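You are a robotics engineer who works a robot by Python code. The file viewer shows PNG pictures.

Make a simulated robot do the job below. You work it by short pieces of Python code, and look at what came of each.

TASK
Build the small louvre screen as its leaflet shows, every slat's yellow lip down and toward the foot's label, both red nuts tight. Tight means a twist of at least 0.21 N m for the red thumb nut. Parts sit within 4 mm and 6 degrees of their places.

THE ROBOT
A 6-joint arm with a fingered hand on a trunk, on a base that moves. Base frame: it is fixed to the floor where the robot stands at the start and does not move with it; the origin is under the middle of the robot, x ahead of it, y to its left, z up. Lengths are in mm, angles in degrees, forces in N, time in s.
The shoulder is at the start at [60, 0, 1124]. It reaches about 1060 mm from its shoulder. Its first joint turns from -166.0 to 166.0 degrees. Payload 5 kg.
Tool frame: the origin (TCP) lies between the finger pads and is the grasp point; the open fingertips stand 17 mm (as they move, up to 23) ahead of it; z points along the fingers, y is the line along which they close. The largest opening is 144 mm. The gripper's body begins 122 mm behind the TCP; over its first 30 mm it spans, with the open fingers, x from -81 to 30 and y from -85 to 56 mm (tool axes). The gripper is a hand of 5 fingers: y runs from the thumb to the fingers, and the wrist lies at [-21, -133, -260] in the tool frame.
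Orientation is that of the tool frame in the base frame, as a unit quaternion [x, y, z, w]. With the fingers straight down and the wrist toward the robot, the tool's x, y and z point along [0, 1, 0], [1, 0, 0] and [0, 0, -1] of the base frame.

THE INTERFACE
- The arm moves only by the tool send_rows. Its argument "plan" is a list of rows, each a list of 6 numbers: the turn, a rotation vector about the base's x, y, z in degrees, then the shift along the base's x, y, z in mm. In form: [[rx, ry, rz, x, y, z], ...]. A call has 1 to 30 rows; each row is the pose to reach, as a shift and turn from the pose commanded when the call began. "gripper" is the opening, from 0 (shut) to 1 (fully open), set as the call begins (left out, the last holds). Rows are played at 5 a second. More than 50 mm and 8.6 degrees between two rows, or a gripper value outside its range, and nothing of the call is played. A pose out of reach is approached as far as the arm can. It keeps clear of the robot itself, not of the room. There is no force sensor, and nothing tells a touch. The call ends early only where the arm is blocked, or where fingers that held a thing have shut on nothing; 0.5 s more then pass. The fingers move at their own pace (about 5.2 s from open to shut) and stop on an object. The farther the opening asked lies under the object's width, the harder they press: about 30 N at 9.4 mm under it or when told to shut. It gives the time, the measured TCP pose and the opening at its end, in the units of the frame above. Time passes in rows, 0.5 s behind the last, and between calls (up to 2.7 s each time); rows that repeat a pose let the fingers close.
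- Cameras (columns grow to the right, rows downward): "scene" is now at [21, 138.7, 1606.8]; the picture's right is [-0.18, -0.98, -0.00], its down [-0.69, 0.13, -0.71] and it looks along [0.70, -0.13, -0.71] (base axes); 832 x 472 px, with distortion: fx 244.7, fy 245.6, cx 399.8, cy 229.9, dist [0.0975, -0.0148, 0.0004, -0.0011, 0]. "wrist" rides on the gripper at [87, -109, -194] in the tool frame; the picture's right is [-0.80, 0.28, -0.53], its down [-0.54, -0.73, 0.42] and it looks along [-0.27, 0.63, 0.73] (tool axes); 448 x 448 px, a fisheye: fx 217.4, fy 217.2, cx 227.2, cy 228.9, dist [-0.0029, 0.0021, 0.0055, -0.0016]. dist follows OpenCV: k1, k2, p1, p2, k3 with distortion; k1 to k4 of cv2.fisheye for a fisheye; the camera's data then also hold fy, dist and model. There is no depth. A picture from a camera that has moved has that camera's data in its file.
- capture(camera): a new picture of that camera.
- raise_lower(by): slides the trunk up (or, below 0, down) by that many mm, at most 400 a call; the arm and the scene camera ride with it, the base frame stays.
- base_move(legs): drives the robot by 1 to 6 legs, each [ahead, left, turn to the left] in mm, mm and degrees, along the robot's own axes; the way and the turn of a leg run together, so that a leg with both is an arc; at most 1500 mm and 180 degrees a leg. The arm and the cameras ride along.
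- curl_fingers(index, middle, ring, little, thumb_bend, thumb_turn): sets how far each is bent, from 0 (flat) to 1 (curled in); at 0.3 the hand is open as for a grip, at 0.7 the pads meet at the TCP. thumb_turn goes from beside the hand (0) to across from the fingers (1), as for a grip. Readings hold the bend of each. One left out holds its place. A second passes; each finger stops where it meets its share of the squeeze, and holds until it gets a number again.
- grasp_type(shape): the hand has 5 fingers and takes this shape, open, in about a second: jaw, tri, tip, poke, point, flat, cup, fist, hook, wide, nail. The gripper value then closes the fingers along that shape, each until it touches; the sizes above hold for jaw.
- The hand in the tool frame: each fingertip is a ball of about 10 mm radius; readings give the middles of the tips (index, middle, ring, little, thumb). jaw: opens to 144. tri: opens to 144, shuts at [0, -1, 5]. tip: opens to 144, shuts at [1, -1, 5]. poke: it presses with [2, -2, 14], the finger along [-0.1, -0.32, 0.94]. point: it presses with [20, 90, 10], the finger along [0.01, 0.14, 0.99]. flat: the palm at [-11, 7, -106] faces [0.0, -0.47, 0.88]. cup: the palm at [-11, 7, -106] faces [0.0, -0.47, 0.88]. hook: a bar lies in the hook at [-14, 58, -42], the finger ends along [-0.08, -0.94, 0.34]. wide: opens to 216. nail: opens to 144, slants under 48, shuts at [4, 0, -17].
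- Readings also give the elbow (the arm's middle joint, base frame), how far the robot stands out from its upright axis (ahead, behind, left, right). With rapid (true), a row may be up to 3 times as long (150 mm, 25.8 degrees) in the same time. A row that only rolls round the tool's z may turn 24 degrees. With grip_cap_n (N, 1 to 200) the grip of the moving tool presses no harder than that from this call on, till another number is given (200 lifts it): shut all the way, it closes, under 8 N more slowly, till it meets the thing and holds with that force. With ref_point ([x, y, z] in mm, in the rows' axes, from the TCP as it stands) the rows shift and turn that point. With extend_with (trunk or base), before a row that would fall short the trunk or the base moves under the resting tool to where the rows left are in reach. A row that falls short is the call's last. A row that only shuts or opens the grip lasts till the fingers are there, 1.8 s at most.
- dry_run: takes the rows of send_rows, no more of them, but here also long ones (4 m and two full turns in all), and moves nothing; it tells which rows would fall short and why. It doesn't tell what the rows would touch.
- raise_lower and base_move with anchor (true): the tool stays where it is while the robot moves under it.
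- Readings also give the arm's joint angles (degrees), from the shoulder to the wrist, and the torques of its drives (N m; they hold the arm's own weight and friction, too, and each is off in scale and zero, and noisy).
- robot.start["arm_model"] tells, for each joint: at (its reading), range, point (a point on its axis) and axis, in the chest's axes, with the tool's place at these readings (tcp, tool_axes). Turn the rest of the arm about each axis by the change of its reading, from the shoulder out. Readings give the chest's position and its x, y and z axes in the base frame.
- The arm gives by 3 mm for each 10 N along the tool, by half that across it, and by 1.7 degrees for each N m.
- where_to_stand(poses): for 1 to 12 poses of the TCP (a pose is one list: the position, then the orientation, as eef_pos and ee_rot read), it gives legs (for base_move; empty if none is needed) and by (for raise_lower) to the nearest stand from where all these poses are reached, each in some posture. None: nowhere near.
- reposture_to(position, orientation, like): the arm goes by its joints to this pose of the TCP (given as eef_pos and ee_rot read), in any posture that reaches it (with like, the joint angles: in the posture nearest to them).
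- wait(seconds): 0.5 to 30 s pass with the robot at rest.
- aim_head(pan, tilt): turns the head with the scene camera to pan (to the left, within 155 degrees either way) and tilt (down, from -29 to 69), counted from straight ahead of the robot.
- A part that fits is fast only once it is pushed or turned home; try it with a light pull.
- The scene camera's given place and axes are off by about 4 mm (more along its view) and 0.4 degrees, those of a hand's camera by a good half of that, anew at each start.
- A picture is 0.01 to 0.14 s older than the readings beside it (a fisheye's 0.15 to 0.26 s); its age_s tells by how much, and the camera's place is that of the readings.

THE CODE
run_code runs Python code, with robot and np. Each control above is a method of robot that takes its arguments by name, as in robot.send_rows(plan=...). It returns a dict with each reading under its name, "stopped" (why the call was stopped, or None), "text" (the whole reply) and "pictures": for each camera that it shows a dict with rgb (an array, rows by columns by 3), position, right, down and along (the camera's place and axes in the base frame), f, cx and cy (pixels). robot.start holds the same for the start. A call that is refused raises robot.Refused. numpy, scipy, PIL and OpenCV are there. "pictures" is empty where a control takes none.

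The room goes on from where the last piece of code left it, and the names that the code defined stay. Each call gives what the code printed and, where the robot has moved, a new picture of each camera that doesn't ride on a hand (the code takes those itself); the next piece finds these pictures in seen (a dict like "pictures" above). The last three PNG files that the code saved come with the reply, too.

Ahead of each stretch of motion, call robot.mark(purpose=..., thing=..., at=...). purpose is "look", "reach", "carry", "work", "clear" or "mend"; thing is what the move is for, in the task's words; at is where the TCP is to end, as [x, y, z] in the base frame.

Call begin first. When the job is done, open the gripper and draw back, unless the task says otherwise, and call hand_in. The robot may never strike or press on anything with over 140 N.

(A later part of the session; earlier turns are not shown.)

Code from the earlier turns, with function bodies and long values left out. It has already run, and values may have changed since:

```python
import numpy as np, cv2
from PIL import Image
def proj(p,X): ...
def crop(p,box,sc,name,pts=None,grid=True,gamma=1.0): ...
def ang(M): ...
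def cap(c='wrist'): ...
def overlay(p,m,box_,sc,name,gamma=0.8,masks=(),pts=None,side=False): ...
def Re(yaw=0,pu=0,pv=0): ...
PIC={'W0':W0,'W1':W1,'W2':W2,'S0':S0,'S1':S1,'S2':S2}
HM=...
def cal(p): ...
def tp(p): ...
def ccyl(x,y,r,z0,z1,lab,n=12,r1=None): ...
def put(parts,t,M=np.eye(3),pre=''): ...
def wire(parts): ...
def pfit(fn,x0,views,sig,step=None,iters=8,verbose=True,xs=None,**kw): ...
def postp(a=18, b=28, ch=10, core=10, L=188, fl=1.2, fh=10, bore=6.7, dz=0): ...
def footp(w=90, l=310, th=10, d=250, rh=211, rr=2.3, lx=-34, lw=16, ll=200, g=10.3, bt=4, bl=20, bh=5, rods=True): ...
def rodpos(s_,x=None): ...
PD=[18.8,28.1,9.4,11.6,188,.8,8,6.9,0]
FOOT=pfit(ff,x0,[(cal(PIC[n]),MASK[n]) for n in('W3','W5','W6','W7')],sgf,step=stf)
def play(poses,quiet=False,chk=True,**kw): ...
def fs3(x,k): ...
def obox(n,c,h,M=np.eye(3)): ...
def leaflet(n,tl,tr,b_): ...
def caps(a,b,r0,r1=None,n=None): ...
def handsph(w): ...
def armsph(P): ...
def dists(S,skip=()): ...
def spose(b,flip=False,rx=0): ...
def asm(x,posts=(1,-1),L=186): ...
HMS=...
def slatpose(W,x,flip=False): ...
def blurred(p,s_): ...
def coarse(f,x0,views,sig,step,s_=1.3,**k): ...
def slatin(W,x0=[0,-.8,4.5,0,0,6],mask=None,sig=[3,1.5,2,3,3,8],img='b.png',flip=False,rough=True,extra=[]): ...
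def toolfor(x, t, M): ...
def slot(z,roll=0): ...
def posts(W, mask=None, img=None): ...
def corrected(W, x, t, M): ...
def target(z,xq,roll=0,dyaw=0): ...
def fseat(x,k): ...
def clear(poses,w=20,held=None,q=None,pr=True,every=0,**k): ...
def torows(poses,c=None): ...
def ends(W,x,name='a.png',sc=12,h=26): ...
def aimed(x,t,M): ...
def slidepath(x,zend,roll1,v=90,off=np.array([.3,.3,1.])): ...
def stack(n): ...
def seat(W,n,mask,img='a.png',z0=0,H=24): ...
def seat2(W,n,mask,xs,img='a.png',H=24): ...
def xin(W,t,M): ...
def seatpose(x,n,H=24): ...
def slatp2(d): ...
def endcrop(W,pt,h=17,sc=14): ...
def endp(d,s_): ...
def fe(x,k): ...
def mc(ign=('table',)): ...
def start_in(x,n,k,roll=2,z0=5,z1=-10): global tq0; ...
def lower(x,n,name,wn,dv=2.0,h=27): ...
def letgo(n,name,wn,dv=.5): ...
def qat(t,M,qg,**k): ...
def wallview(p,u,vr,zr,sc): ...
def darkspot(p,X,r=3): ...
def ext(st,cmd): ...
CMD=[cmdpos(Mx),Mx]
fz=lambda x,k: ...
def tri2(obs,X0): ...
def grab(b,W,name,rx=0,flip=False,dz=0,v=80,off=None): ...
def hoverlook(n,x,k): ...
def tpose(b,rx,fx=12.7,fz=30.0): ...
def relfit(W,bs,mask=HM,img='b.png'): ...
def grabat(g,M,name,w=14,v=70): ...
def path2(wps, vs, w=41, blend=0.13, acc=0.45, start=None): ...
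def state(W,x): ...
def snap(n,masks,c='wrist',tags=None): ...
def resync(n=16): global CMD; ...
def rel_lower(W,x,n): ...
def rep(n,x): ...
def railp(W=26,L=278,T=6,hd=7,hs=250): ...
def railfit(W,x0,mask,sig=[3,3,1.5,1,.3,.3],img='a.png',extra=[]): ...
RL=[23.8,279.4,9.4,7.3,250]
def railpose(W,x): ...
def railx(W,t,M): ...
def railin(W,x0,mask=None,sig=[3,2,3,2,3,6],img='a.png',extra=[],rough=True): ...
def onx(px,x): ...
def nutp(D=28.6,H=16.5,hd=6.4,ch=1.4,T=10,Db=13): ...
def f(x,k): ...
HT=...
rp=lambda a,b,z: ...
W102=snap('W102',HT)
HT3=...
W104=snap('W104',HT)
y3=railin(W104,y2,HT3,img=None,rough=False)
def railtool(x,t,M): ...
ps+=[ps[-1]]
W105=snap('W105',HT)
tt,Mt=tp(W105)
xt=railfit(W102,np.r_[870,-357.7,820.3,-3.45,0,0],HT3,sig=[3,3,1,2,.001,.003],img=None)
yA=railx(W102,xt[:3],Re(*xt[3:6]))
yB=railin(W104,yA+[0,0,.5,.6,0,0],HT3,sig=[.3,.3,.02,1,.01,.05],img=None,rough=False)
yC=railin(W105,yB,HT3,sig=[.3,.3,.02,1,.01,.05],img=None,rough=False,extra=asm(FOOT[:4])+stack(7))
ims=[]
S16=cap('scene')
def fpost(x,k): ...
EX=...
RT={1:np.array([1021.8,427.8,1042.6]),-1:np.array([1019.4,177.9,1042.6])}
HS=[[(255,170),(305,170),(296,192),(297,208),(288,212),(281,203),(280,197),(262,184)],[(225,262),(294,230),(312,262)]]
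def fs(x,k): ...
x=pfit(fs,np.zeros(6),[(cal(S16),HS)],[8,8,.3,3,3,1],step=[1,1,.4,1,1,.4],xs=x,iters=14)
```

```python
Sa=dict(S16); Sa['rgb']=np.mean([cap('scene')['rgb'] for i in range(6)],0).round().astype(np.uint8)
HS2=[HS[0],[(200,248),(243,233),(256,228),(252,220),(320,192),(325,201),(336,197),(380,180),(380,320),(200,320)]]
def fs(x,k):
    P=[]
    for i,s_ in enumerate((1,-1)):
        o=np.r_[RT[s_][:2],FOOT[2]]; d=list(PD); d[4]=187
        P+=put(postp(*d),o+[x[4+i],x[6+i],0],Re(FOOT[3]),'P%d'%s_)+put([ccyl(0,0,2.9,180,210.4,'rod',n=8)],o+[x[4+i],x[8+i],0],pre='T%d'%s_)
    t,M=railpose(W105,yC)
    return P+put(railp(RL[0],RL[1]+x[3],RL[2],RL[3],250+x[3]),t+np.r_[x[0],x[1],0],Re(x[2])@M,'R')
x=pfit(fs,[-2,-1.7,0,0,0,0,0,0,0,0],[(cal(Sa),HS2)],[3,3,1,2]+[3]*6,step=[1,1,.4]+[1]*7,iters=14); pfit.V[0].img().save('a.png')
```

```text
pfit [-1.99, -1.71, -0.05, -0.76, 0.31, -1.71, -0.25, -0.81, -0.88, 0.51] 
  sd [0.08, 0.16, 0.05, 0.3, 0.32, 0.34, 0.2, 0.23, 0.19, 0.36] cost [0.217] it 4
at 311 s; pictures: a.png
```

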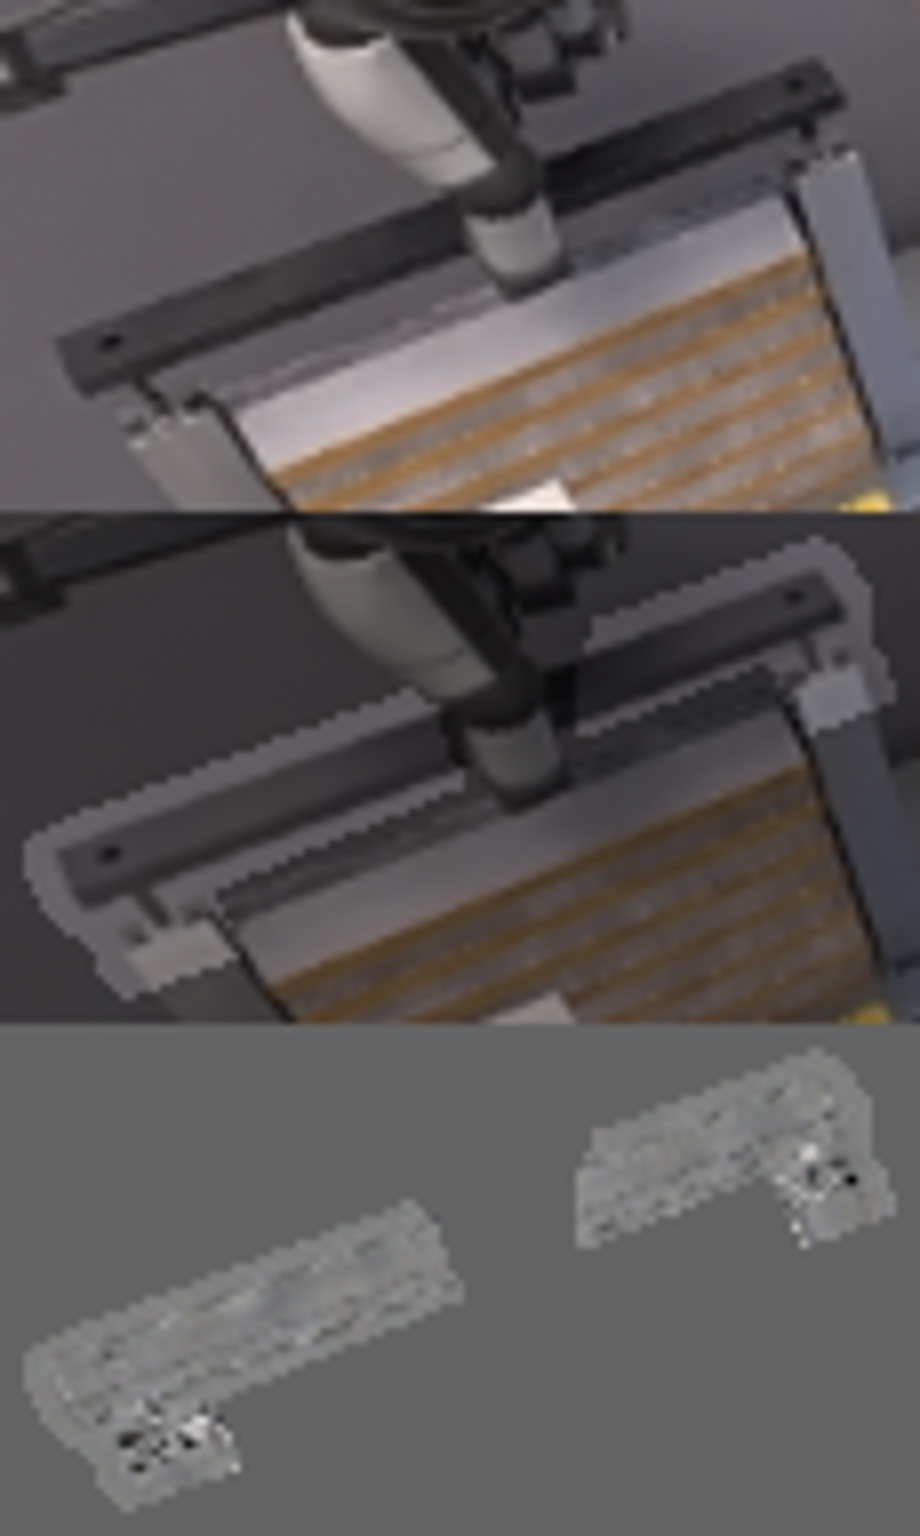

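```python
def railrep(n,y,sig=[.3,.3,.02,1,.01,.05]):
    W=snap(n,HT); y=railin(W,y,HT3,sig=sig,img=None,rough=False,extra=asm(np.r_[FOOT[:4],187,210.3])+stack(7)); t,M=railpose(W,y)
    print('  L-rod',(t+M@[0,125,0]-RT[1]).round(2),'R-rod',(t+M@[0,-125,0]-RT[-1]).round(2),'off',(tp(W)[0]-CMD[0]).round(2))
    ims=[]
    for s_ in(1,-1):
        c=proj(cal(W),RT[s_]).round().astype(int); box=(c[0]-28,c[1]-28,c[0]+28,c[1]+28)
        overlay(cal(W),wire(asm(np.r_[FOOT[:3]+[-.4,.3,0],FOOT[3],187,210.3])+put(railp(*RL),t,M,'R')),box,12,'/tmp/t.jpg',gamma=.6); b=np.array(Image.open('/tmp/t.jpg'))
        crop(W,box,12,'/tmp/t.jpg',gamma=.6); ims.append(np.concatenate([np.array(Image.open('/tmp/t.jpg')),b],0))
    Image.fromarray(np.concatenate(ims,1)).save('a.png'); crop(cap('scene'),(222,170,352,250),14,'b.png',gamma=.7)
    return W,y
c0=[CMD[0].copy(),CMD[1].copy()]; Mc=Re(-.08,-.26,0)@c0[1]
play([(c0[0]+[-.05,-.65*k,-z],Mc) for k,z in((.8,1.7),(1,4.2),(1,4.2))])
W106,yD=railrep('W106',yC)
```

```text
t 311.5 pos [1021.81  299.47 1037.9 ] ang [-0.85, -0.11, -0.23] cmd [1022.2   298.64 1039.03] [-0.98, 0.01, -0.14] w 18.4 stop None
  q [-10.0, 6.3, 0.0, 113.8, -22.6, 27.9, 15.4] tq [1.53, -23.42, 0.3, -18.92, -0.56, -2.15, -0.21] chest z 1123.4
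  tips [[5.0, 18.0, -15.8], [-11.7, -2.5, -82.8], [-36.4, -6.4, -92.0], [-53.1, -8.2, -99.2], [3.3, -21.9, -17.8]] [0.73, 1.0, 1.0, 1.0, 0.49, 1.0]
{'o': 51, 'oo': 31, 'f': 2, 't': 1, 'h': 1, 'c': 1, 's': 15, 'k': 2}
W106 104 dx [-0.82, -0.58, 0.25, 0.11, 0.15, -0.23] med 0.045
pfit [3.11, -1.79, -6.35, 0.16, -0.15, 0.02] 
  sd [0.04, 0.04, 0.02, 0.02, 0.01, 0.05] cost [0.161] it 2
  rail [1020.86  301.41 1045.71] [-0.64 -0.45 -0.09] L [1022.25  426.39 1044.72] R [1019.47  176.42 1046.7 ]
  L-rod [ 0.45 -1.41  2.12] R-rod [ 0.07 -1.48  4.1 ] off [ 0.42 -0.41  0.35]
at 312 s; pictures: scene, a.png, b.png
```

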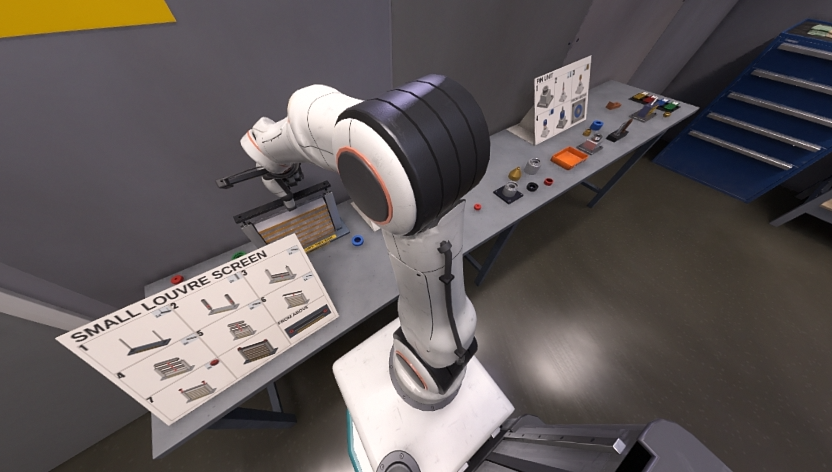

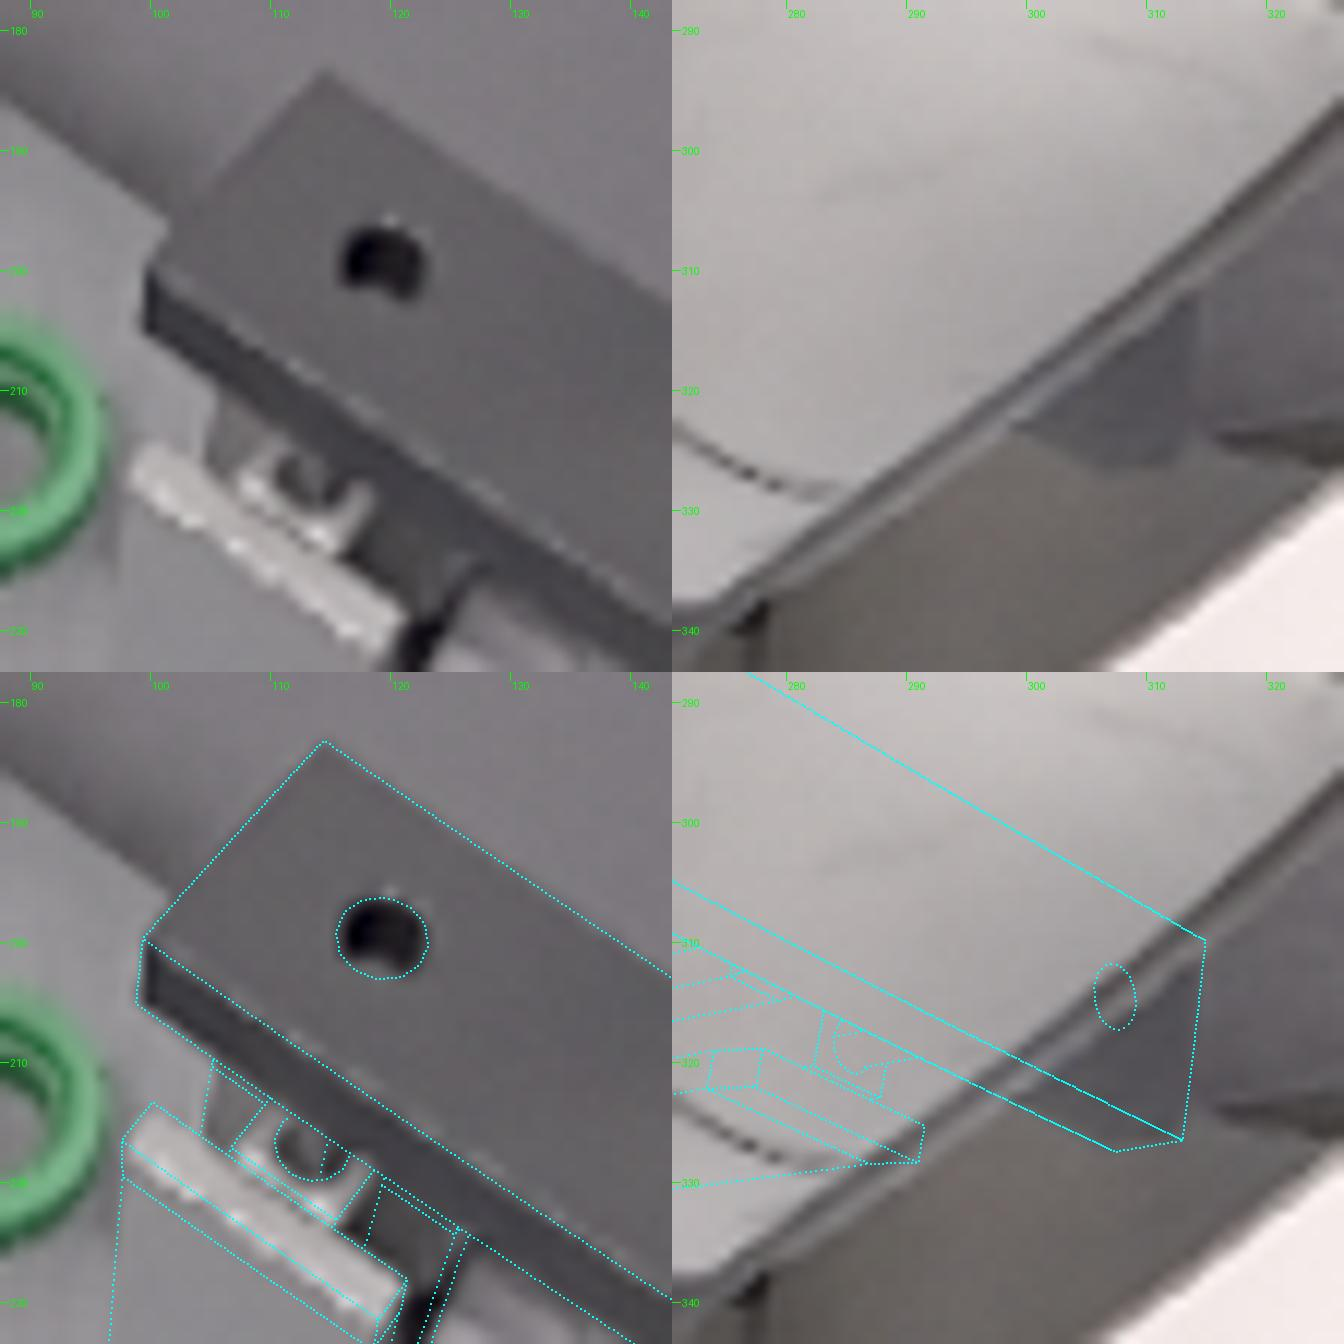

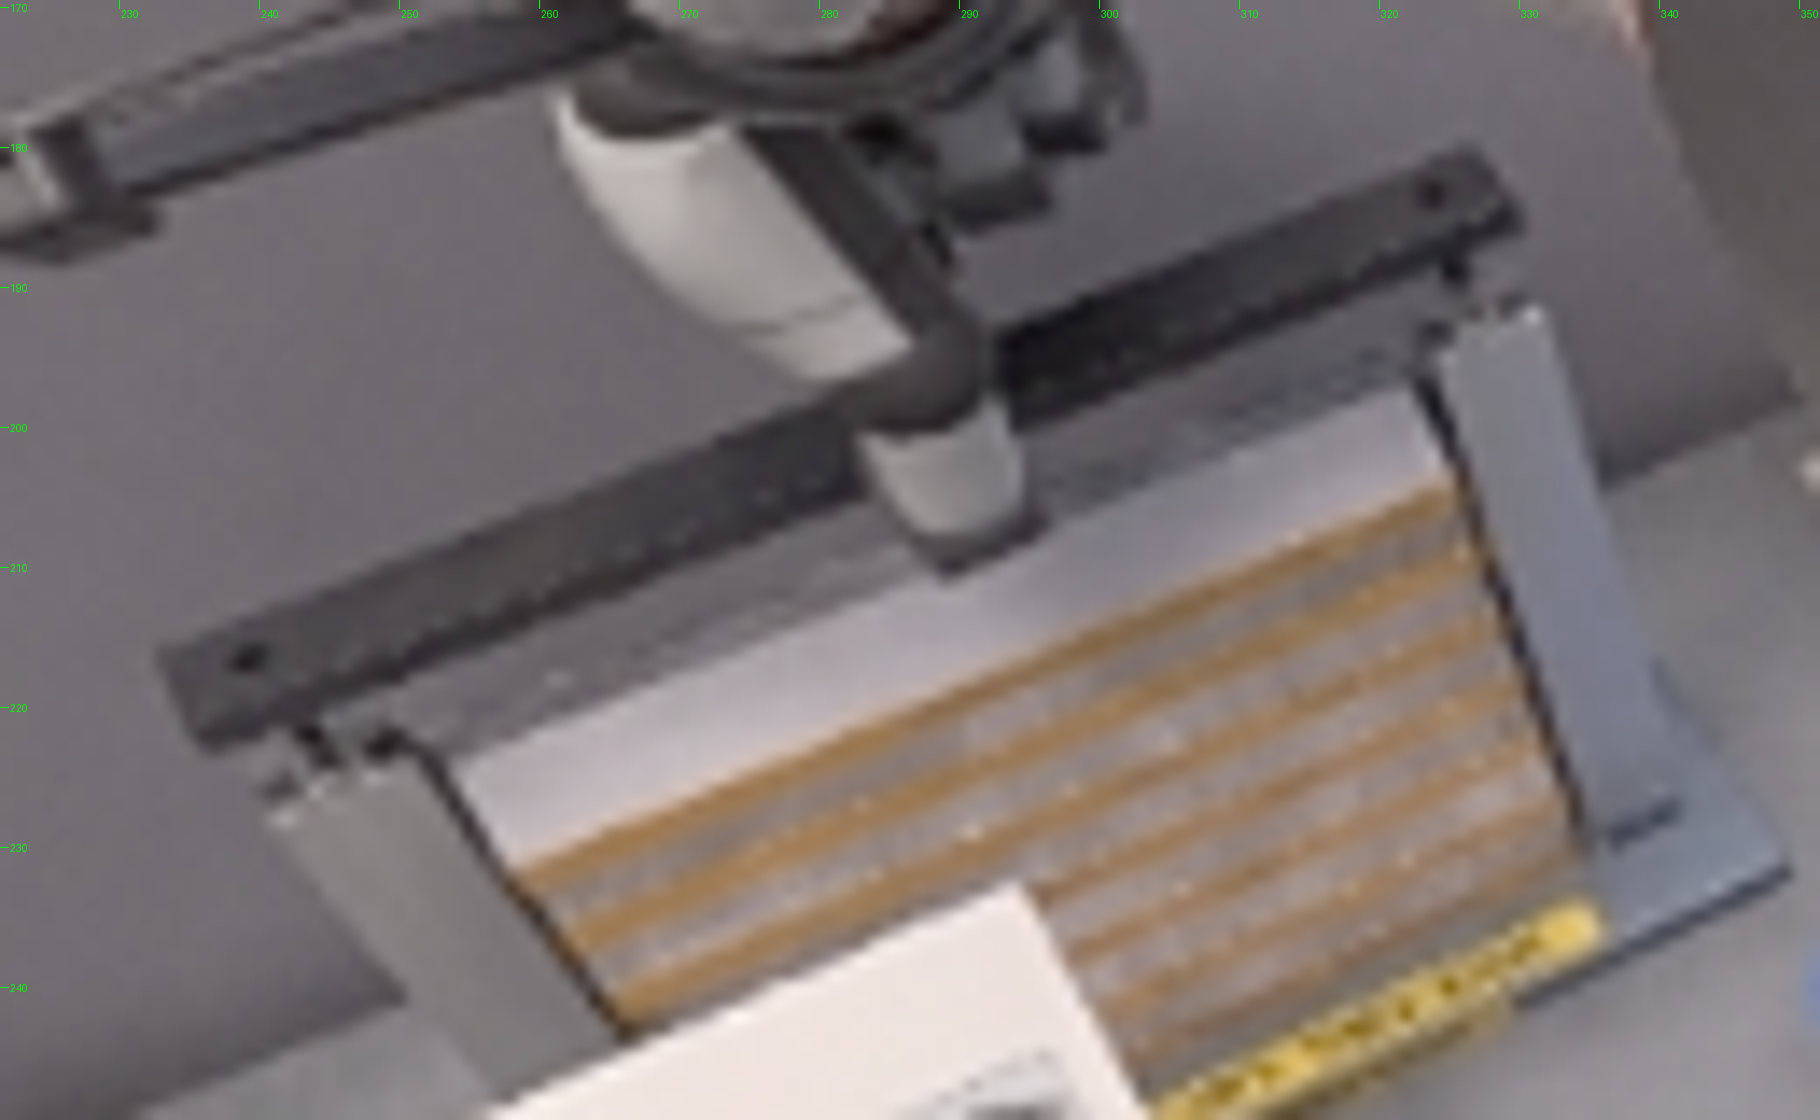

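```python
W107,yD=railrep('W107',yD)
Sb=dict(cap('scene')); Sb['rgb']=np.mean([cap('scene')['rgb'] for i in range(6)],0).round().astype(np.uint8)
def scenefit(W,y):
    Sb=dict(S16); Sb['rgb']=np.mean([cap('scene')['rgb'] for i in range(5)],0).round().astype(np.uint8); t,M=railpose(W,y)
    def fs(x,k):
        P=[]
        for i,s_ in enumerate((1,-1)):
            o=np.r_[RT[s_][:2],FOOT[2]]; d=list(PD); d[4]=187
            P+=put(postp(*d),o+[x[3],x[4],0],Re(FOOT[3]),'P%d'%s_)+put([ccyl(0,0,2.9,180,210.4,'rod',n=8)],o+[x[3],x[4],0],pre='T%d'%s_)
        return P+put(railp(RL[0],RL[1]-.7,RL[2],RL[3],249.3),t+np.r_[x[0],x[1],0],Re(x[2])@M,'R')
    return pfit(fs,[-2,-1.7,0,-.7,-.5],[(cal(Sb),HS2)],[3,3,1,2,2],step=[1,1,.4,1,1],iters=14)
scenefit(W107,yD)
```

```text
{'o': 50, 'oo': 30, 'f': 2, 't': 1, 'h': 1, 'c': 1, 's': 15, 'k': 2}
W107 102 dx [-0.86, -0.47, 0.15, 0.13, 0.15, -0.23] med 0.043
pfit [3.12, -1.78, -6.34, 0.15, -0.15, -0.04] 
  sd [0.04, 0.04, 0.02, 0.02, 0.01, 0.05] cost [0.164] it 0
  rail [1020.78  301.44 1045.74] [-0.63 -0.45 -0.16] L [1022.16  426.43 1044.76] R [1019.41  176.45 1046.72]
  L-rod [ 0.36 -1.37  2.16] R-rod [ 0.01 -1.45  4.12] off [ 0.33 -0.39  0.39]
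pfit [-2.37, -0.05, 0.43, -1.08, -0.78] 
  sd [0.08, 0.15, 0.05, 0.22, 0.11] cost [0.248] it 3
at 312 s; pictures: a.png, b.png
```

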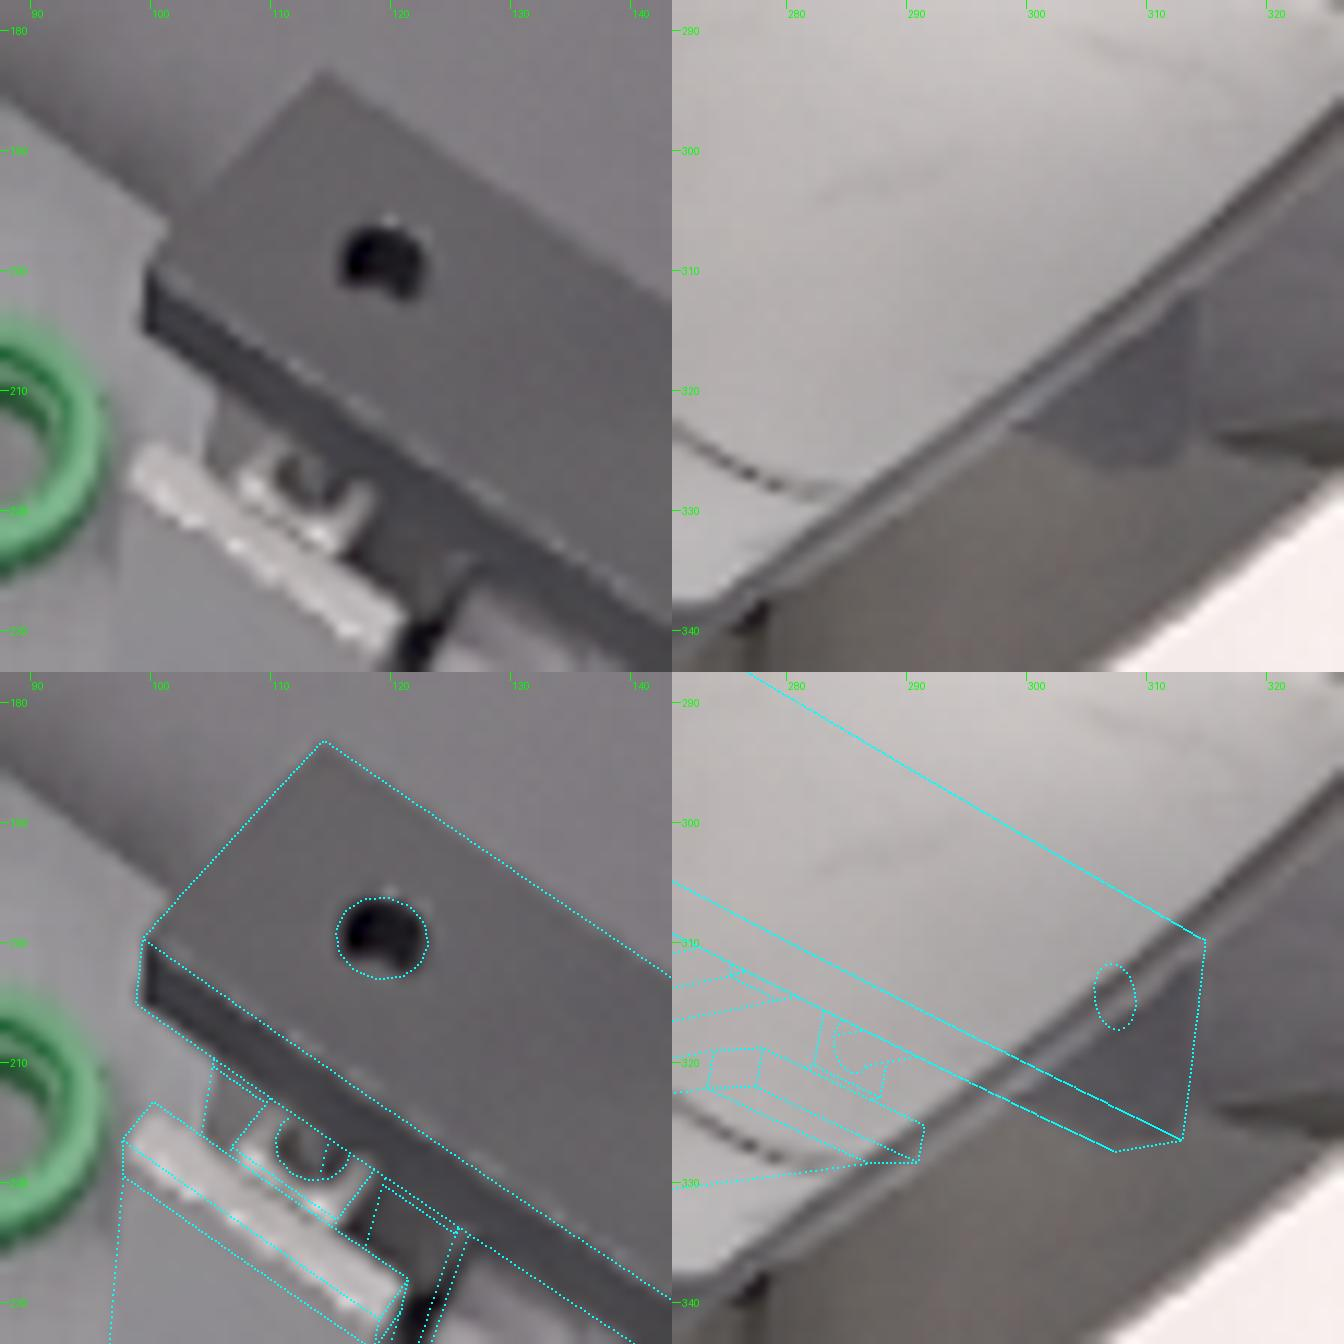

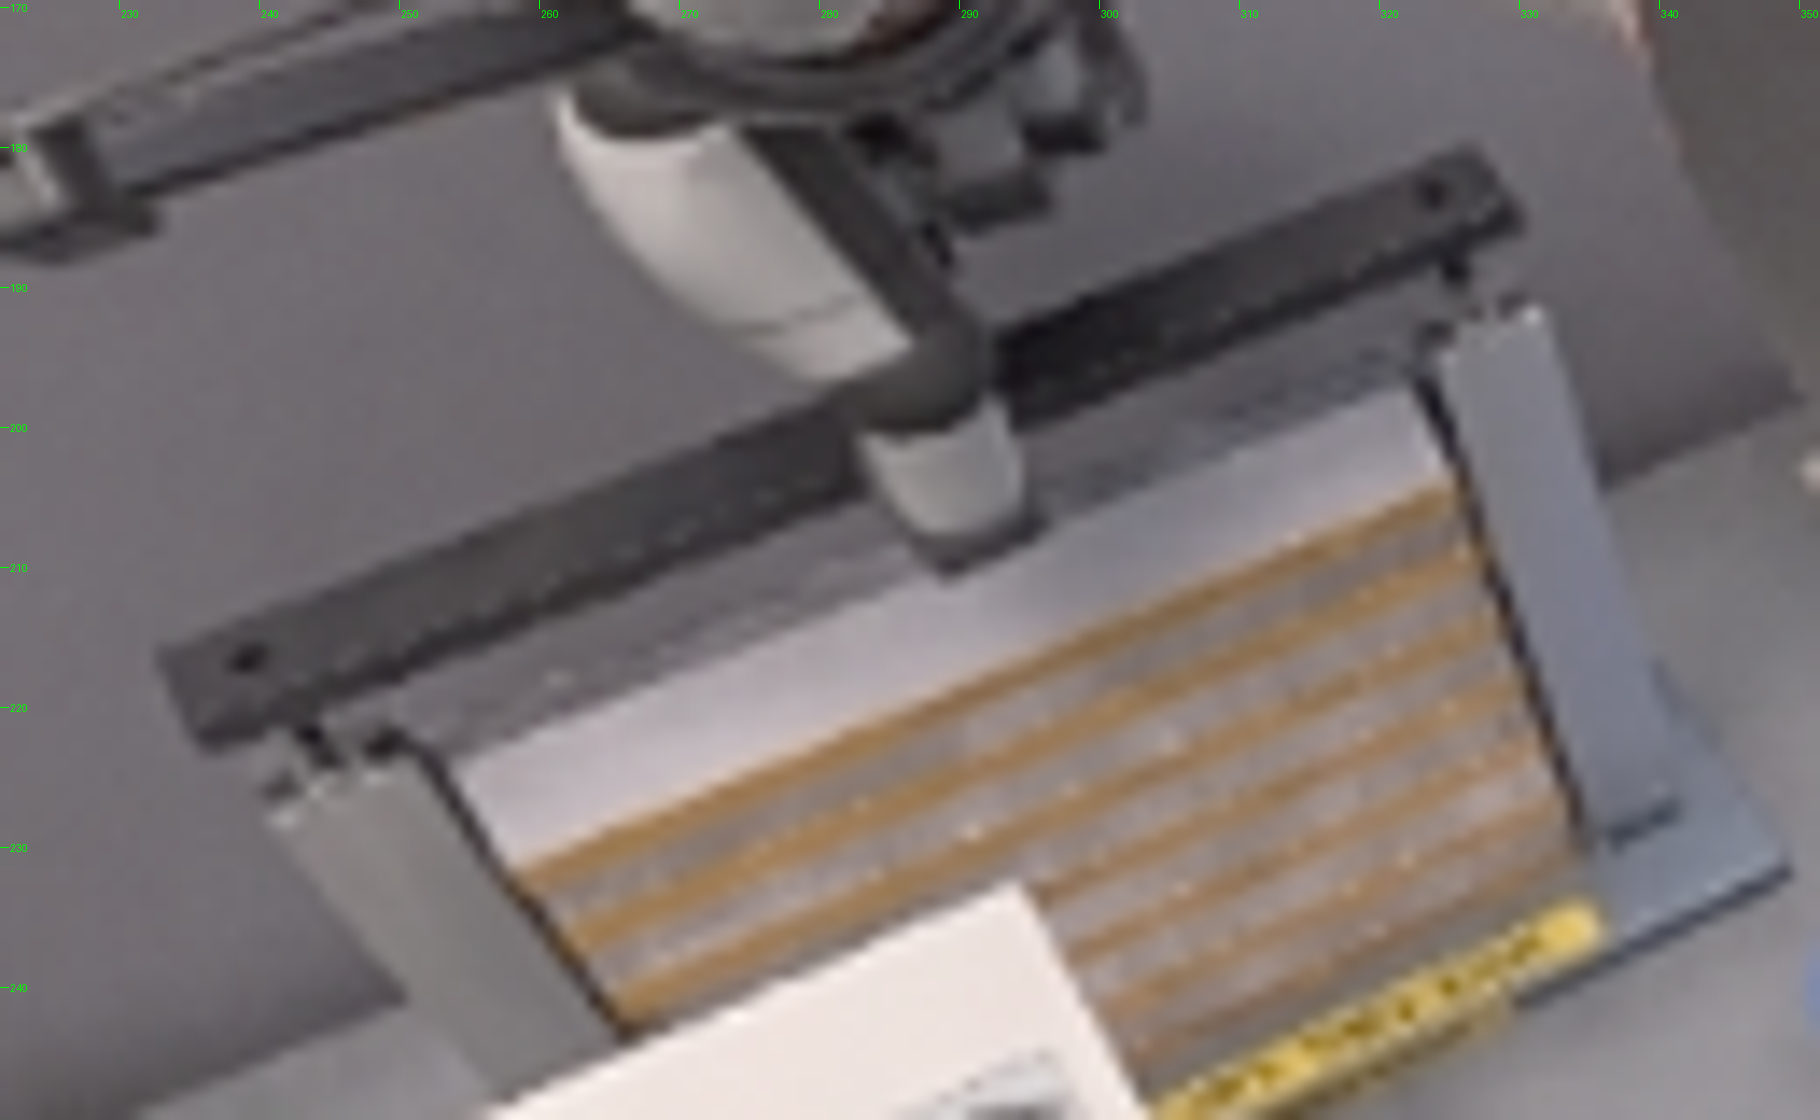

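```python
def posttop(W,m,EX,img=None):
    c=proj(cal(W),RT[1]+[0,0,-30]); mk=m+[[(0,c[1]+16),(448,c[1]+16),(448,448),(0,448)]]
    d=list(PD); d[4]=186.7
    f=lambda x,k: put(stack(7),[0,1.2,1])+put(postp(*d)+[ccyl(0,0,2.9,180,210.4,'rod',n=8)],FOOT[:3]+Re(FOOT[3])@[0,125,0]+np.r_[x,0],Re(FOOT[3]),'P1')+EX
    x=pfit(f,[-.5,.2],[(cal(W),mk)],[2,2],only=['P1'],iters=12,verbose=False)
    if img: pfit.V[0].img().save(img)
    return x
for n,m in(('W86',HMS),('W87',HMS),('W88',HMS),('W89',HM)): print(n,posttop(PIC[n],m,[]))
for W,y in((W105,yC),(W106,yD),(W107,yD)):
    t,M=railpose(W,y); x=posttop(W,HT3,put(railp(*RL),t,M,'R'),'a.png'); print(x,'hole - post',(t+M@[0,125,0]-rodpos(1))[:2]-x, proj(cal(W),RT[1]),proj(cal(W),t+M@[0,125,0]))
crop(W107,(108,190,130,212),50,'b.png',gamma=.6)
```

```text
W86 [-0.97  0.38]
W87 [-0.45  0.3 ]
W88 [-0.48  0.46]
W89 [-0.88 -0.16]
[-0.8   0.17] hole - post [0.28 1.04] [117.91 209.16] [117.97 205.23]
[-0.81  0.02] hole - post [ 0.81 -1.1 ] [116.33 205.64] [118.04 204.95]
[-0.89  0.02] hole - post [ 0.78 -1.08] [116.41 205.6 ] [118.04 204.95]
at 312 s; pictures: a.png, b.png
```

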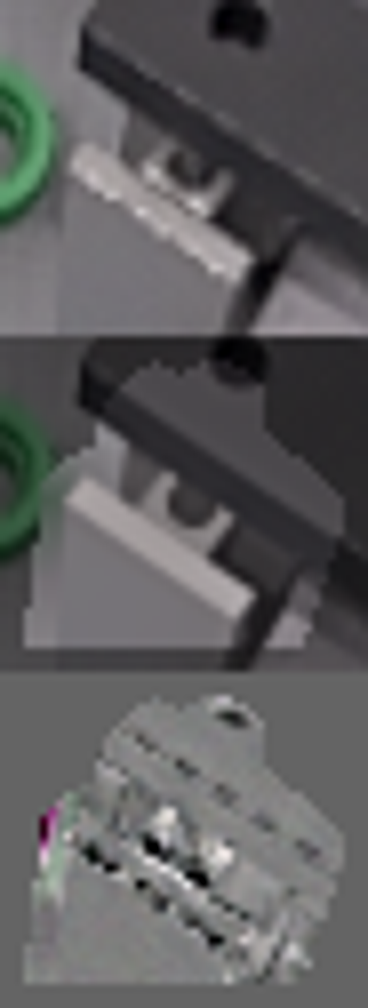

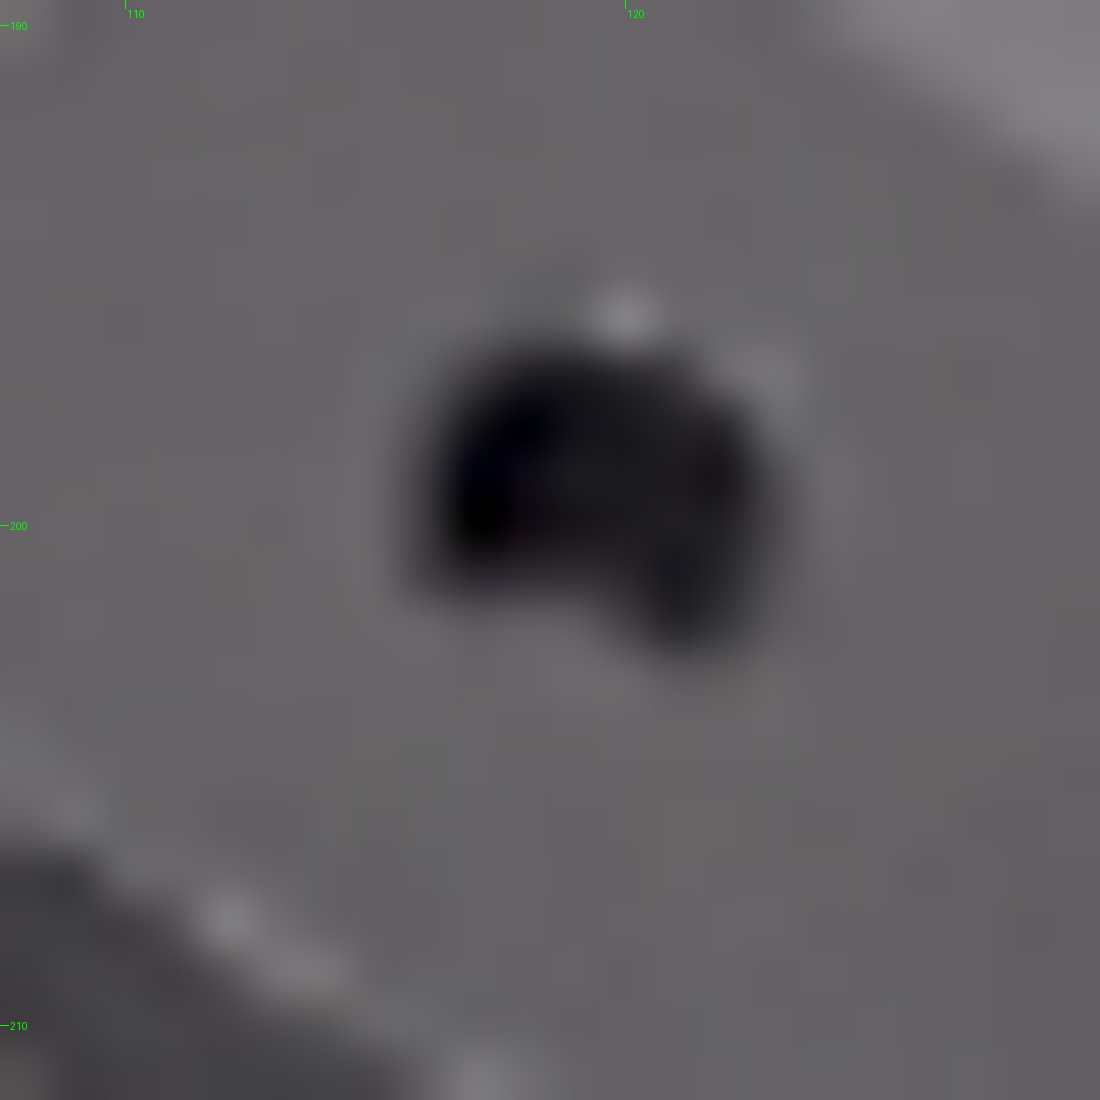

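```python
c0=[CMD[0].copy(),CMD[1].copy()]
play([(c0[0]+[-.35*k,1.1*k,-z],c0[1]) for k,z in((1,.7),(1,2.2),(1,4.2),(1,6.2),(1,6.2))])
W108,yE=railrep('W108',yD,sig=[.3,.3,.3,1,1,.5])
```

```text
t 312.6 pos [1020.55  299.54 1032.8 ] ang [-0.85, -0.11, -0.23] cmd [1021.85  299.74 1032.83] [-0.98, 0.01, -0.14] w 18.4 stop None
  q [-10.1, 6.7, 0.0, 114.2, -23.0, 27.1, 16.3] tq [1.43, -24.39, 0.2, -19.05, -0.52, -2.23, -0.15] chest z 1123.4
  tips [[5.0, 18.0, -15.8], [-11.7, -2.5, -82.8], [-36.4, -6.4, -92.0], [-53.1, -8.2, -99.2], [3.3, -21.9, -17.8]] [0.73, 1.0, 1.0, 1.0, 0.49, 1.0]
{'o': 48, 'oo': 31, 'f': 1, 't': 1, 'h': 1, 'c': 1, 's': 13, 'k': 2}
W108 98 dx [-0.06, -0.73, 0.17, 0.01, -0.08, -0.05] med 0.048
pfit [3.32, -1.26, -5.67, 0.12, -0.58, -1.27] 
  sd [0.07, 0.08, 0.12, 0.05, 0.08, 0.19] cost [0.145] it 11
  rail [1020.98  302.34 1038.81] [-0.72 -0.66 -1.2 ] L [1022.55  427.33 1037.36] R [1019.41  177.36 1040.26]
  L-rod [ 0.75 -0.47 -5.24] R-rod [ 0.01 -0.54 -2.34] off [ 0.33 -0.75  0.31]
at 313 s; pictures: scene, a.png, b.png
```

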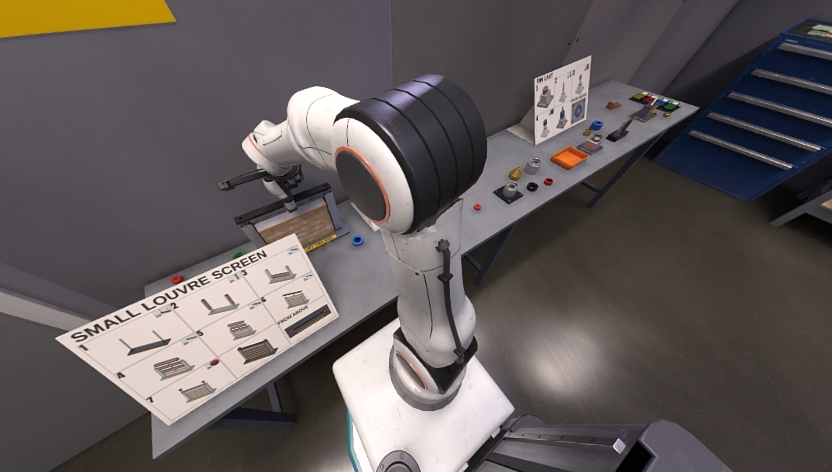

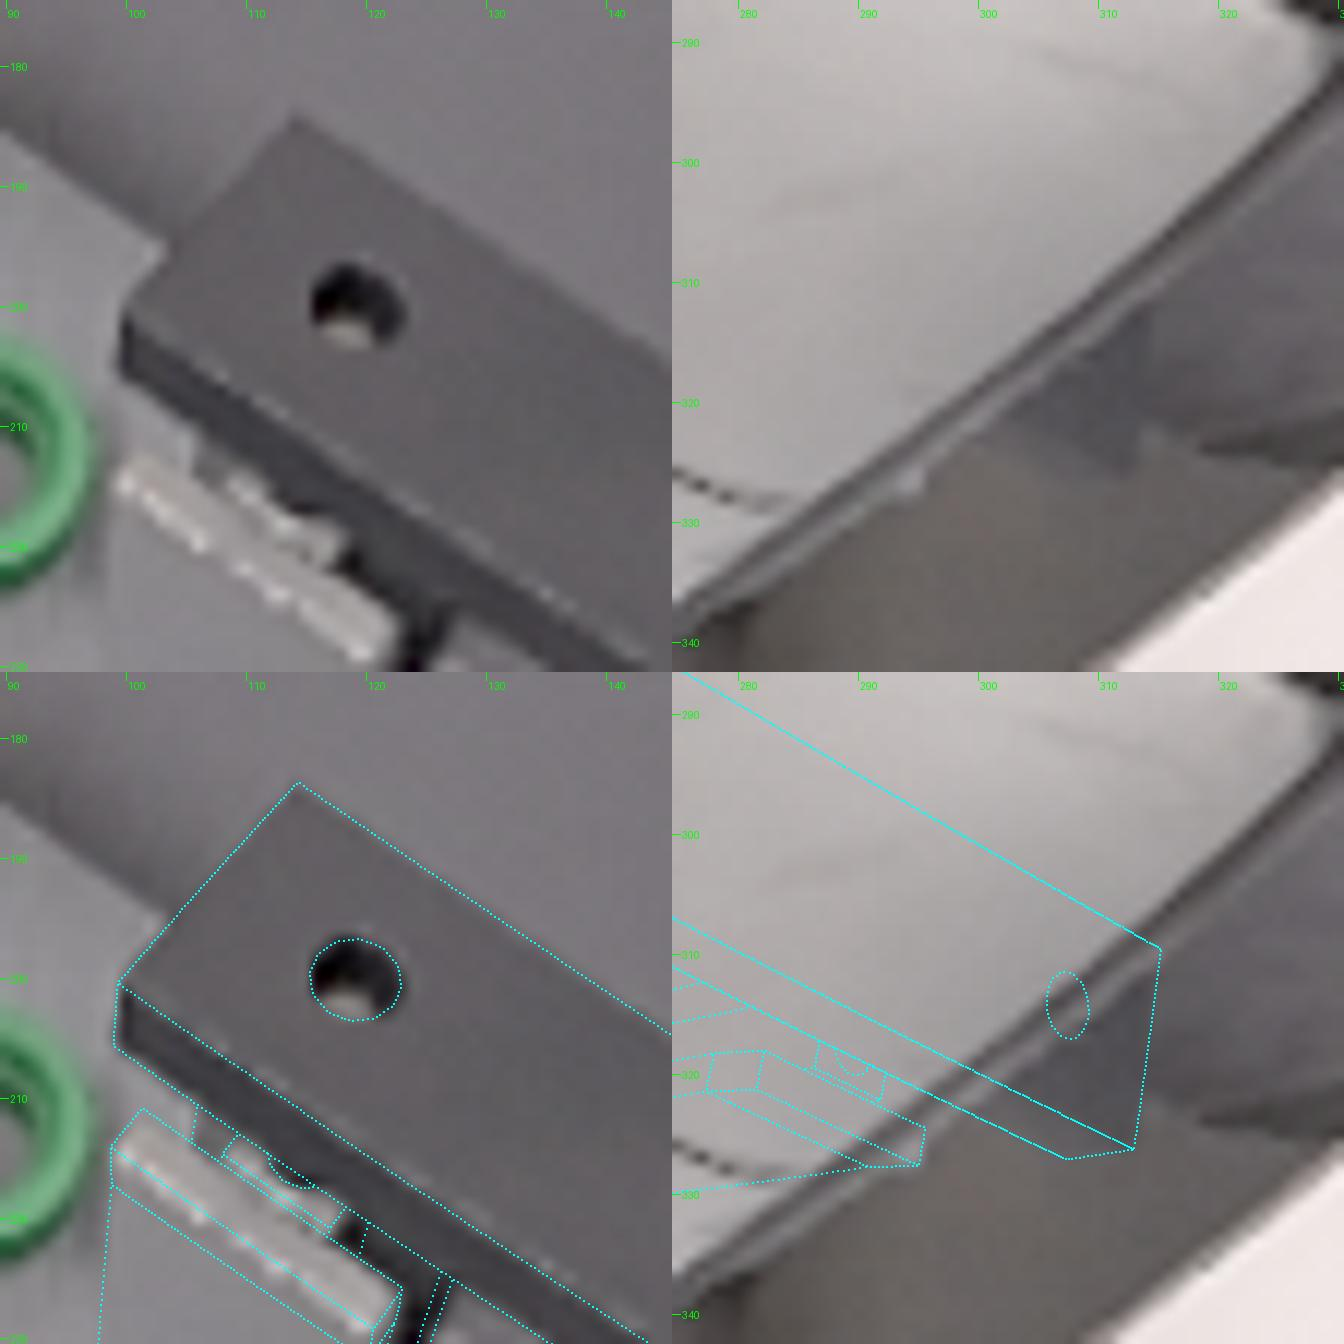

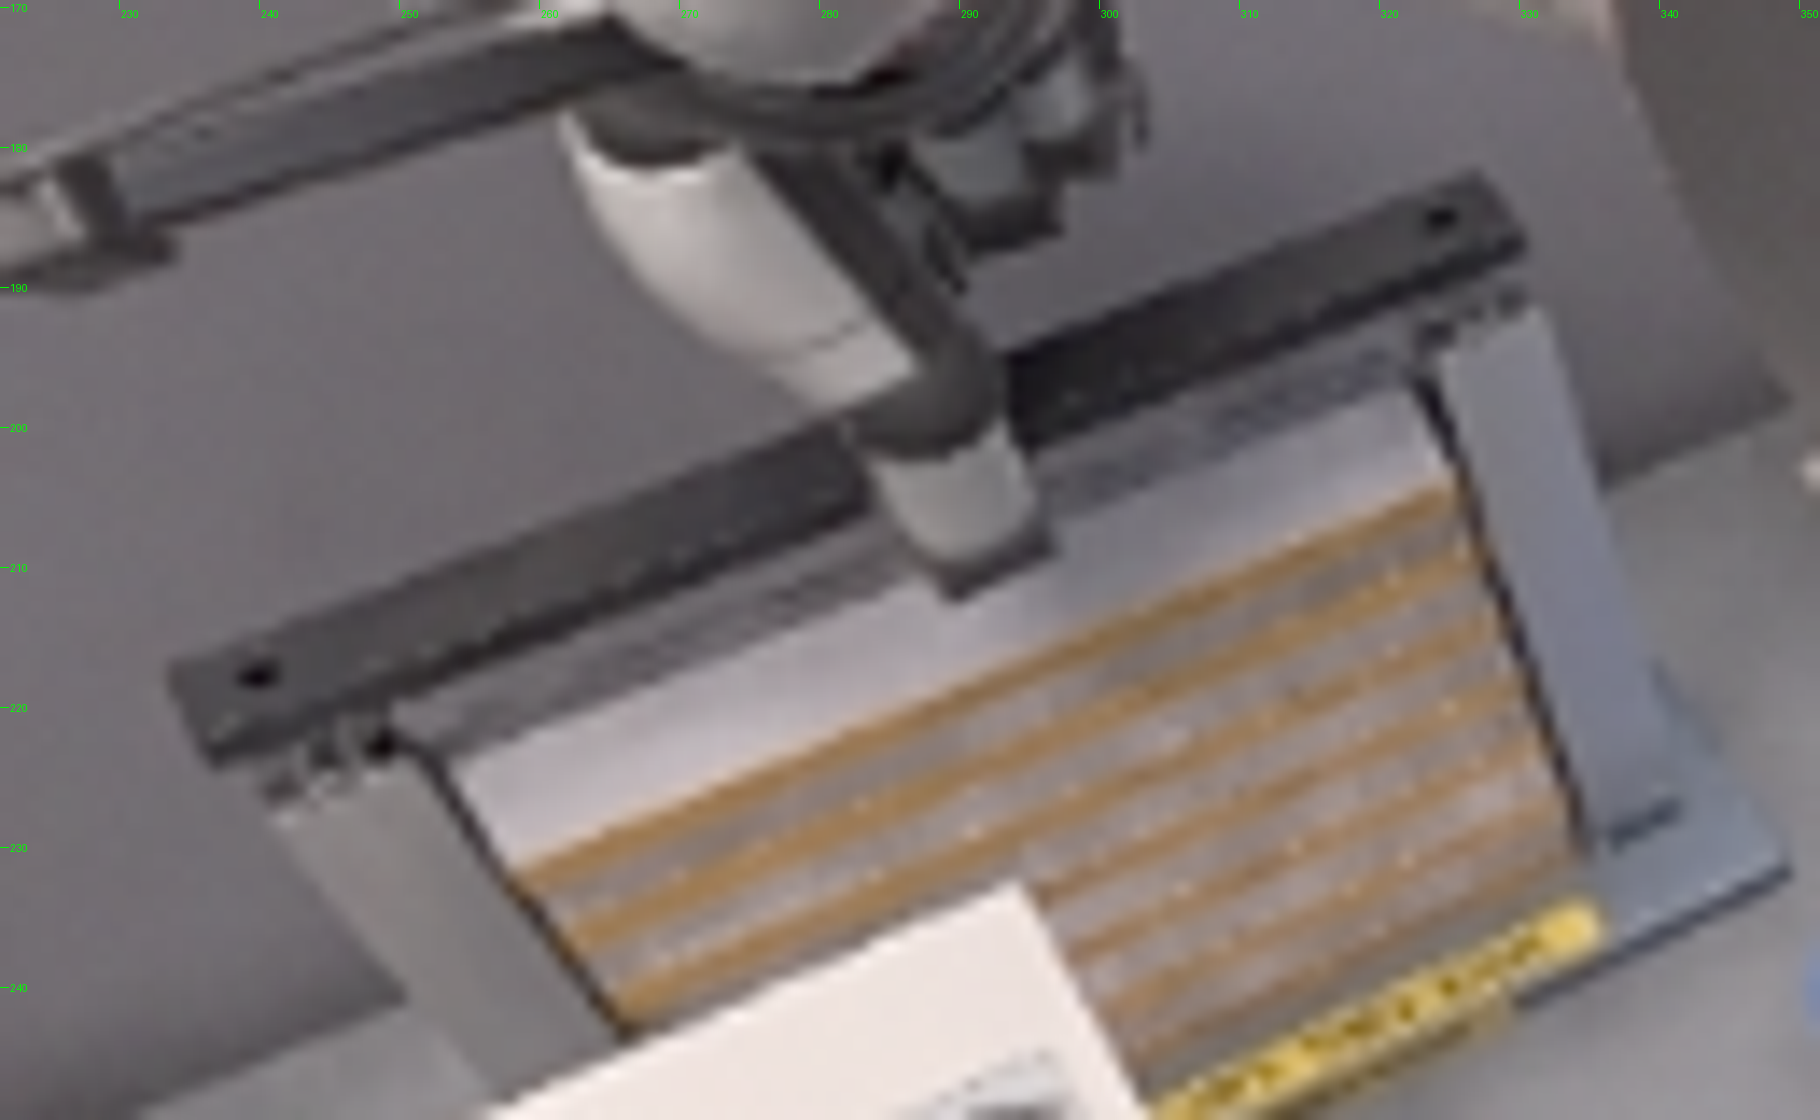

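```python
c0=[CMD[0].copy(),CMD[1].copy()]
play([(c0[0]+[-.2*k,.45*k,-z],c0[1]) for k,z in((1,1),(1,3),(1,5),(1,5))])
W109,yF=railrep('W109',yD,sig=[.3,.3,.05,1,2,.2])
```

```text
t 313.5 pos [1021.73  299.76 1027.5 ] ang [-0.85, 0.05, -0.25] cmd [1021.65  300.19 1027.83] [-0.98, 0.01, -0.14] w 18.4 stop None
  q [-10.0, 7.1, 0.0, 114.6, -23.2, 26.3, 16.9] tq [2.01, -24.42, 0.31, -18.81, -0.49, -2.21, -0.19] chest z 1123.4
  tips [[5.0, 18.0, -15.8], [-11.7, -2.5, -82.8], [-36.4, -6.4, -92.0], [-53.1, -8.2, -99.2], [3.3, -21.9, -17.8]] [0.73, 1.0, 1.0, 1.0, 0.49, 1.0]
{'o': 48, 'oo': 29, 'f': 1, 't': 1, 'h': 1, 'c': 1, 's': 16, 'k': 2}
W109 99 dx [1.02, -1.74, -0.2, 0.06, -0.01, -0.04] med 0.043
pfit [3.27, -1.72, -6.33, 0.02, -0.33, -0.64] 
  sd [0.07, 0.04, 0.05, 0.05, 0.08, 0.14] cost [0.193] it 7
  rail [1021.07  302.59 1035.51] [-0.81 -0.42 -0.6 ] L [1022.84  427.57 1034.59] R [1019.29  177.6  1036.43]
  L-rod [ 1.04 -0.23 -8.01] R-rod [-0.11 -0.3  -6.17] off [ 1.08 -0.92  1.35]
at 314 s; pictures: scene, a.png, b.png
```

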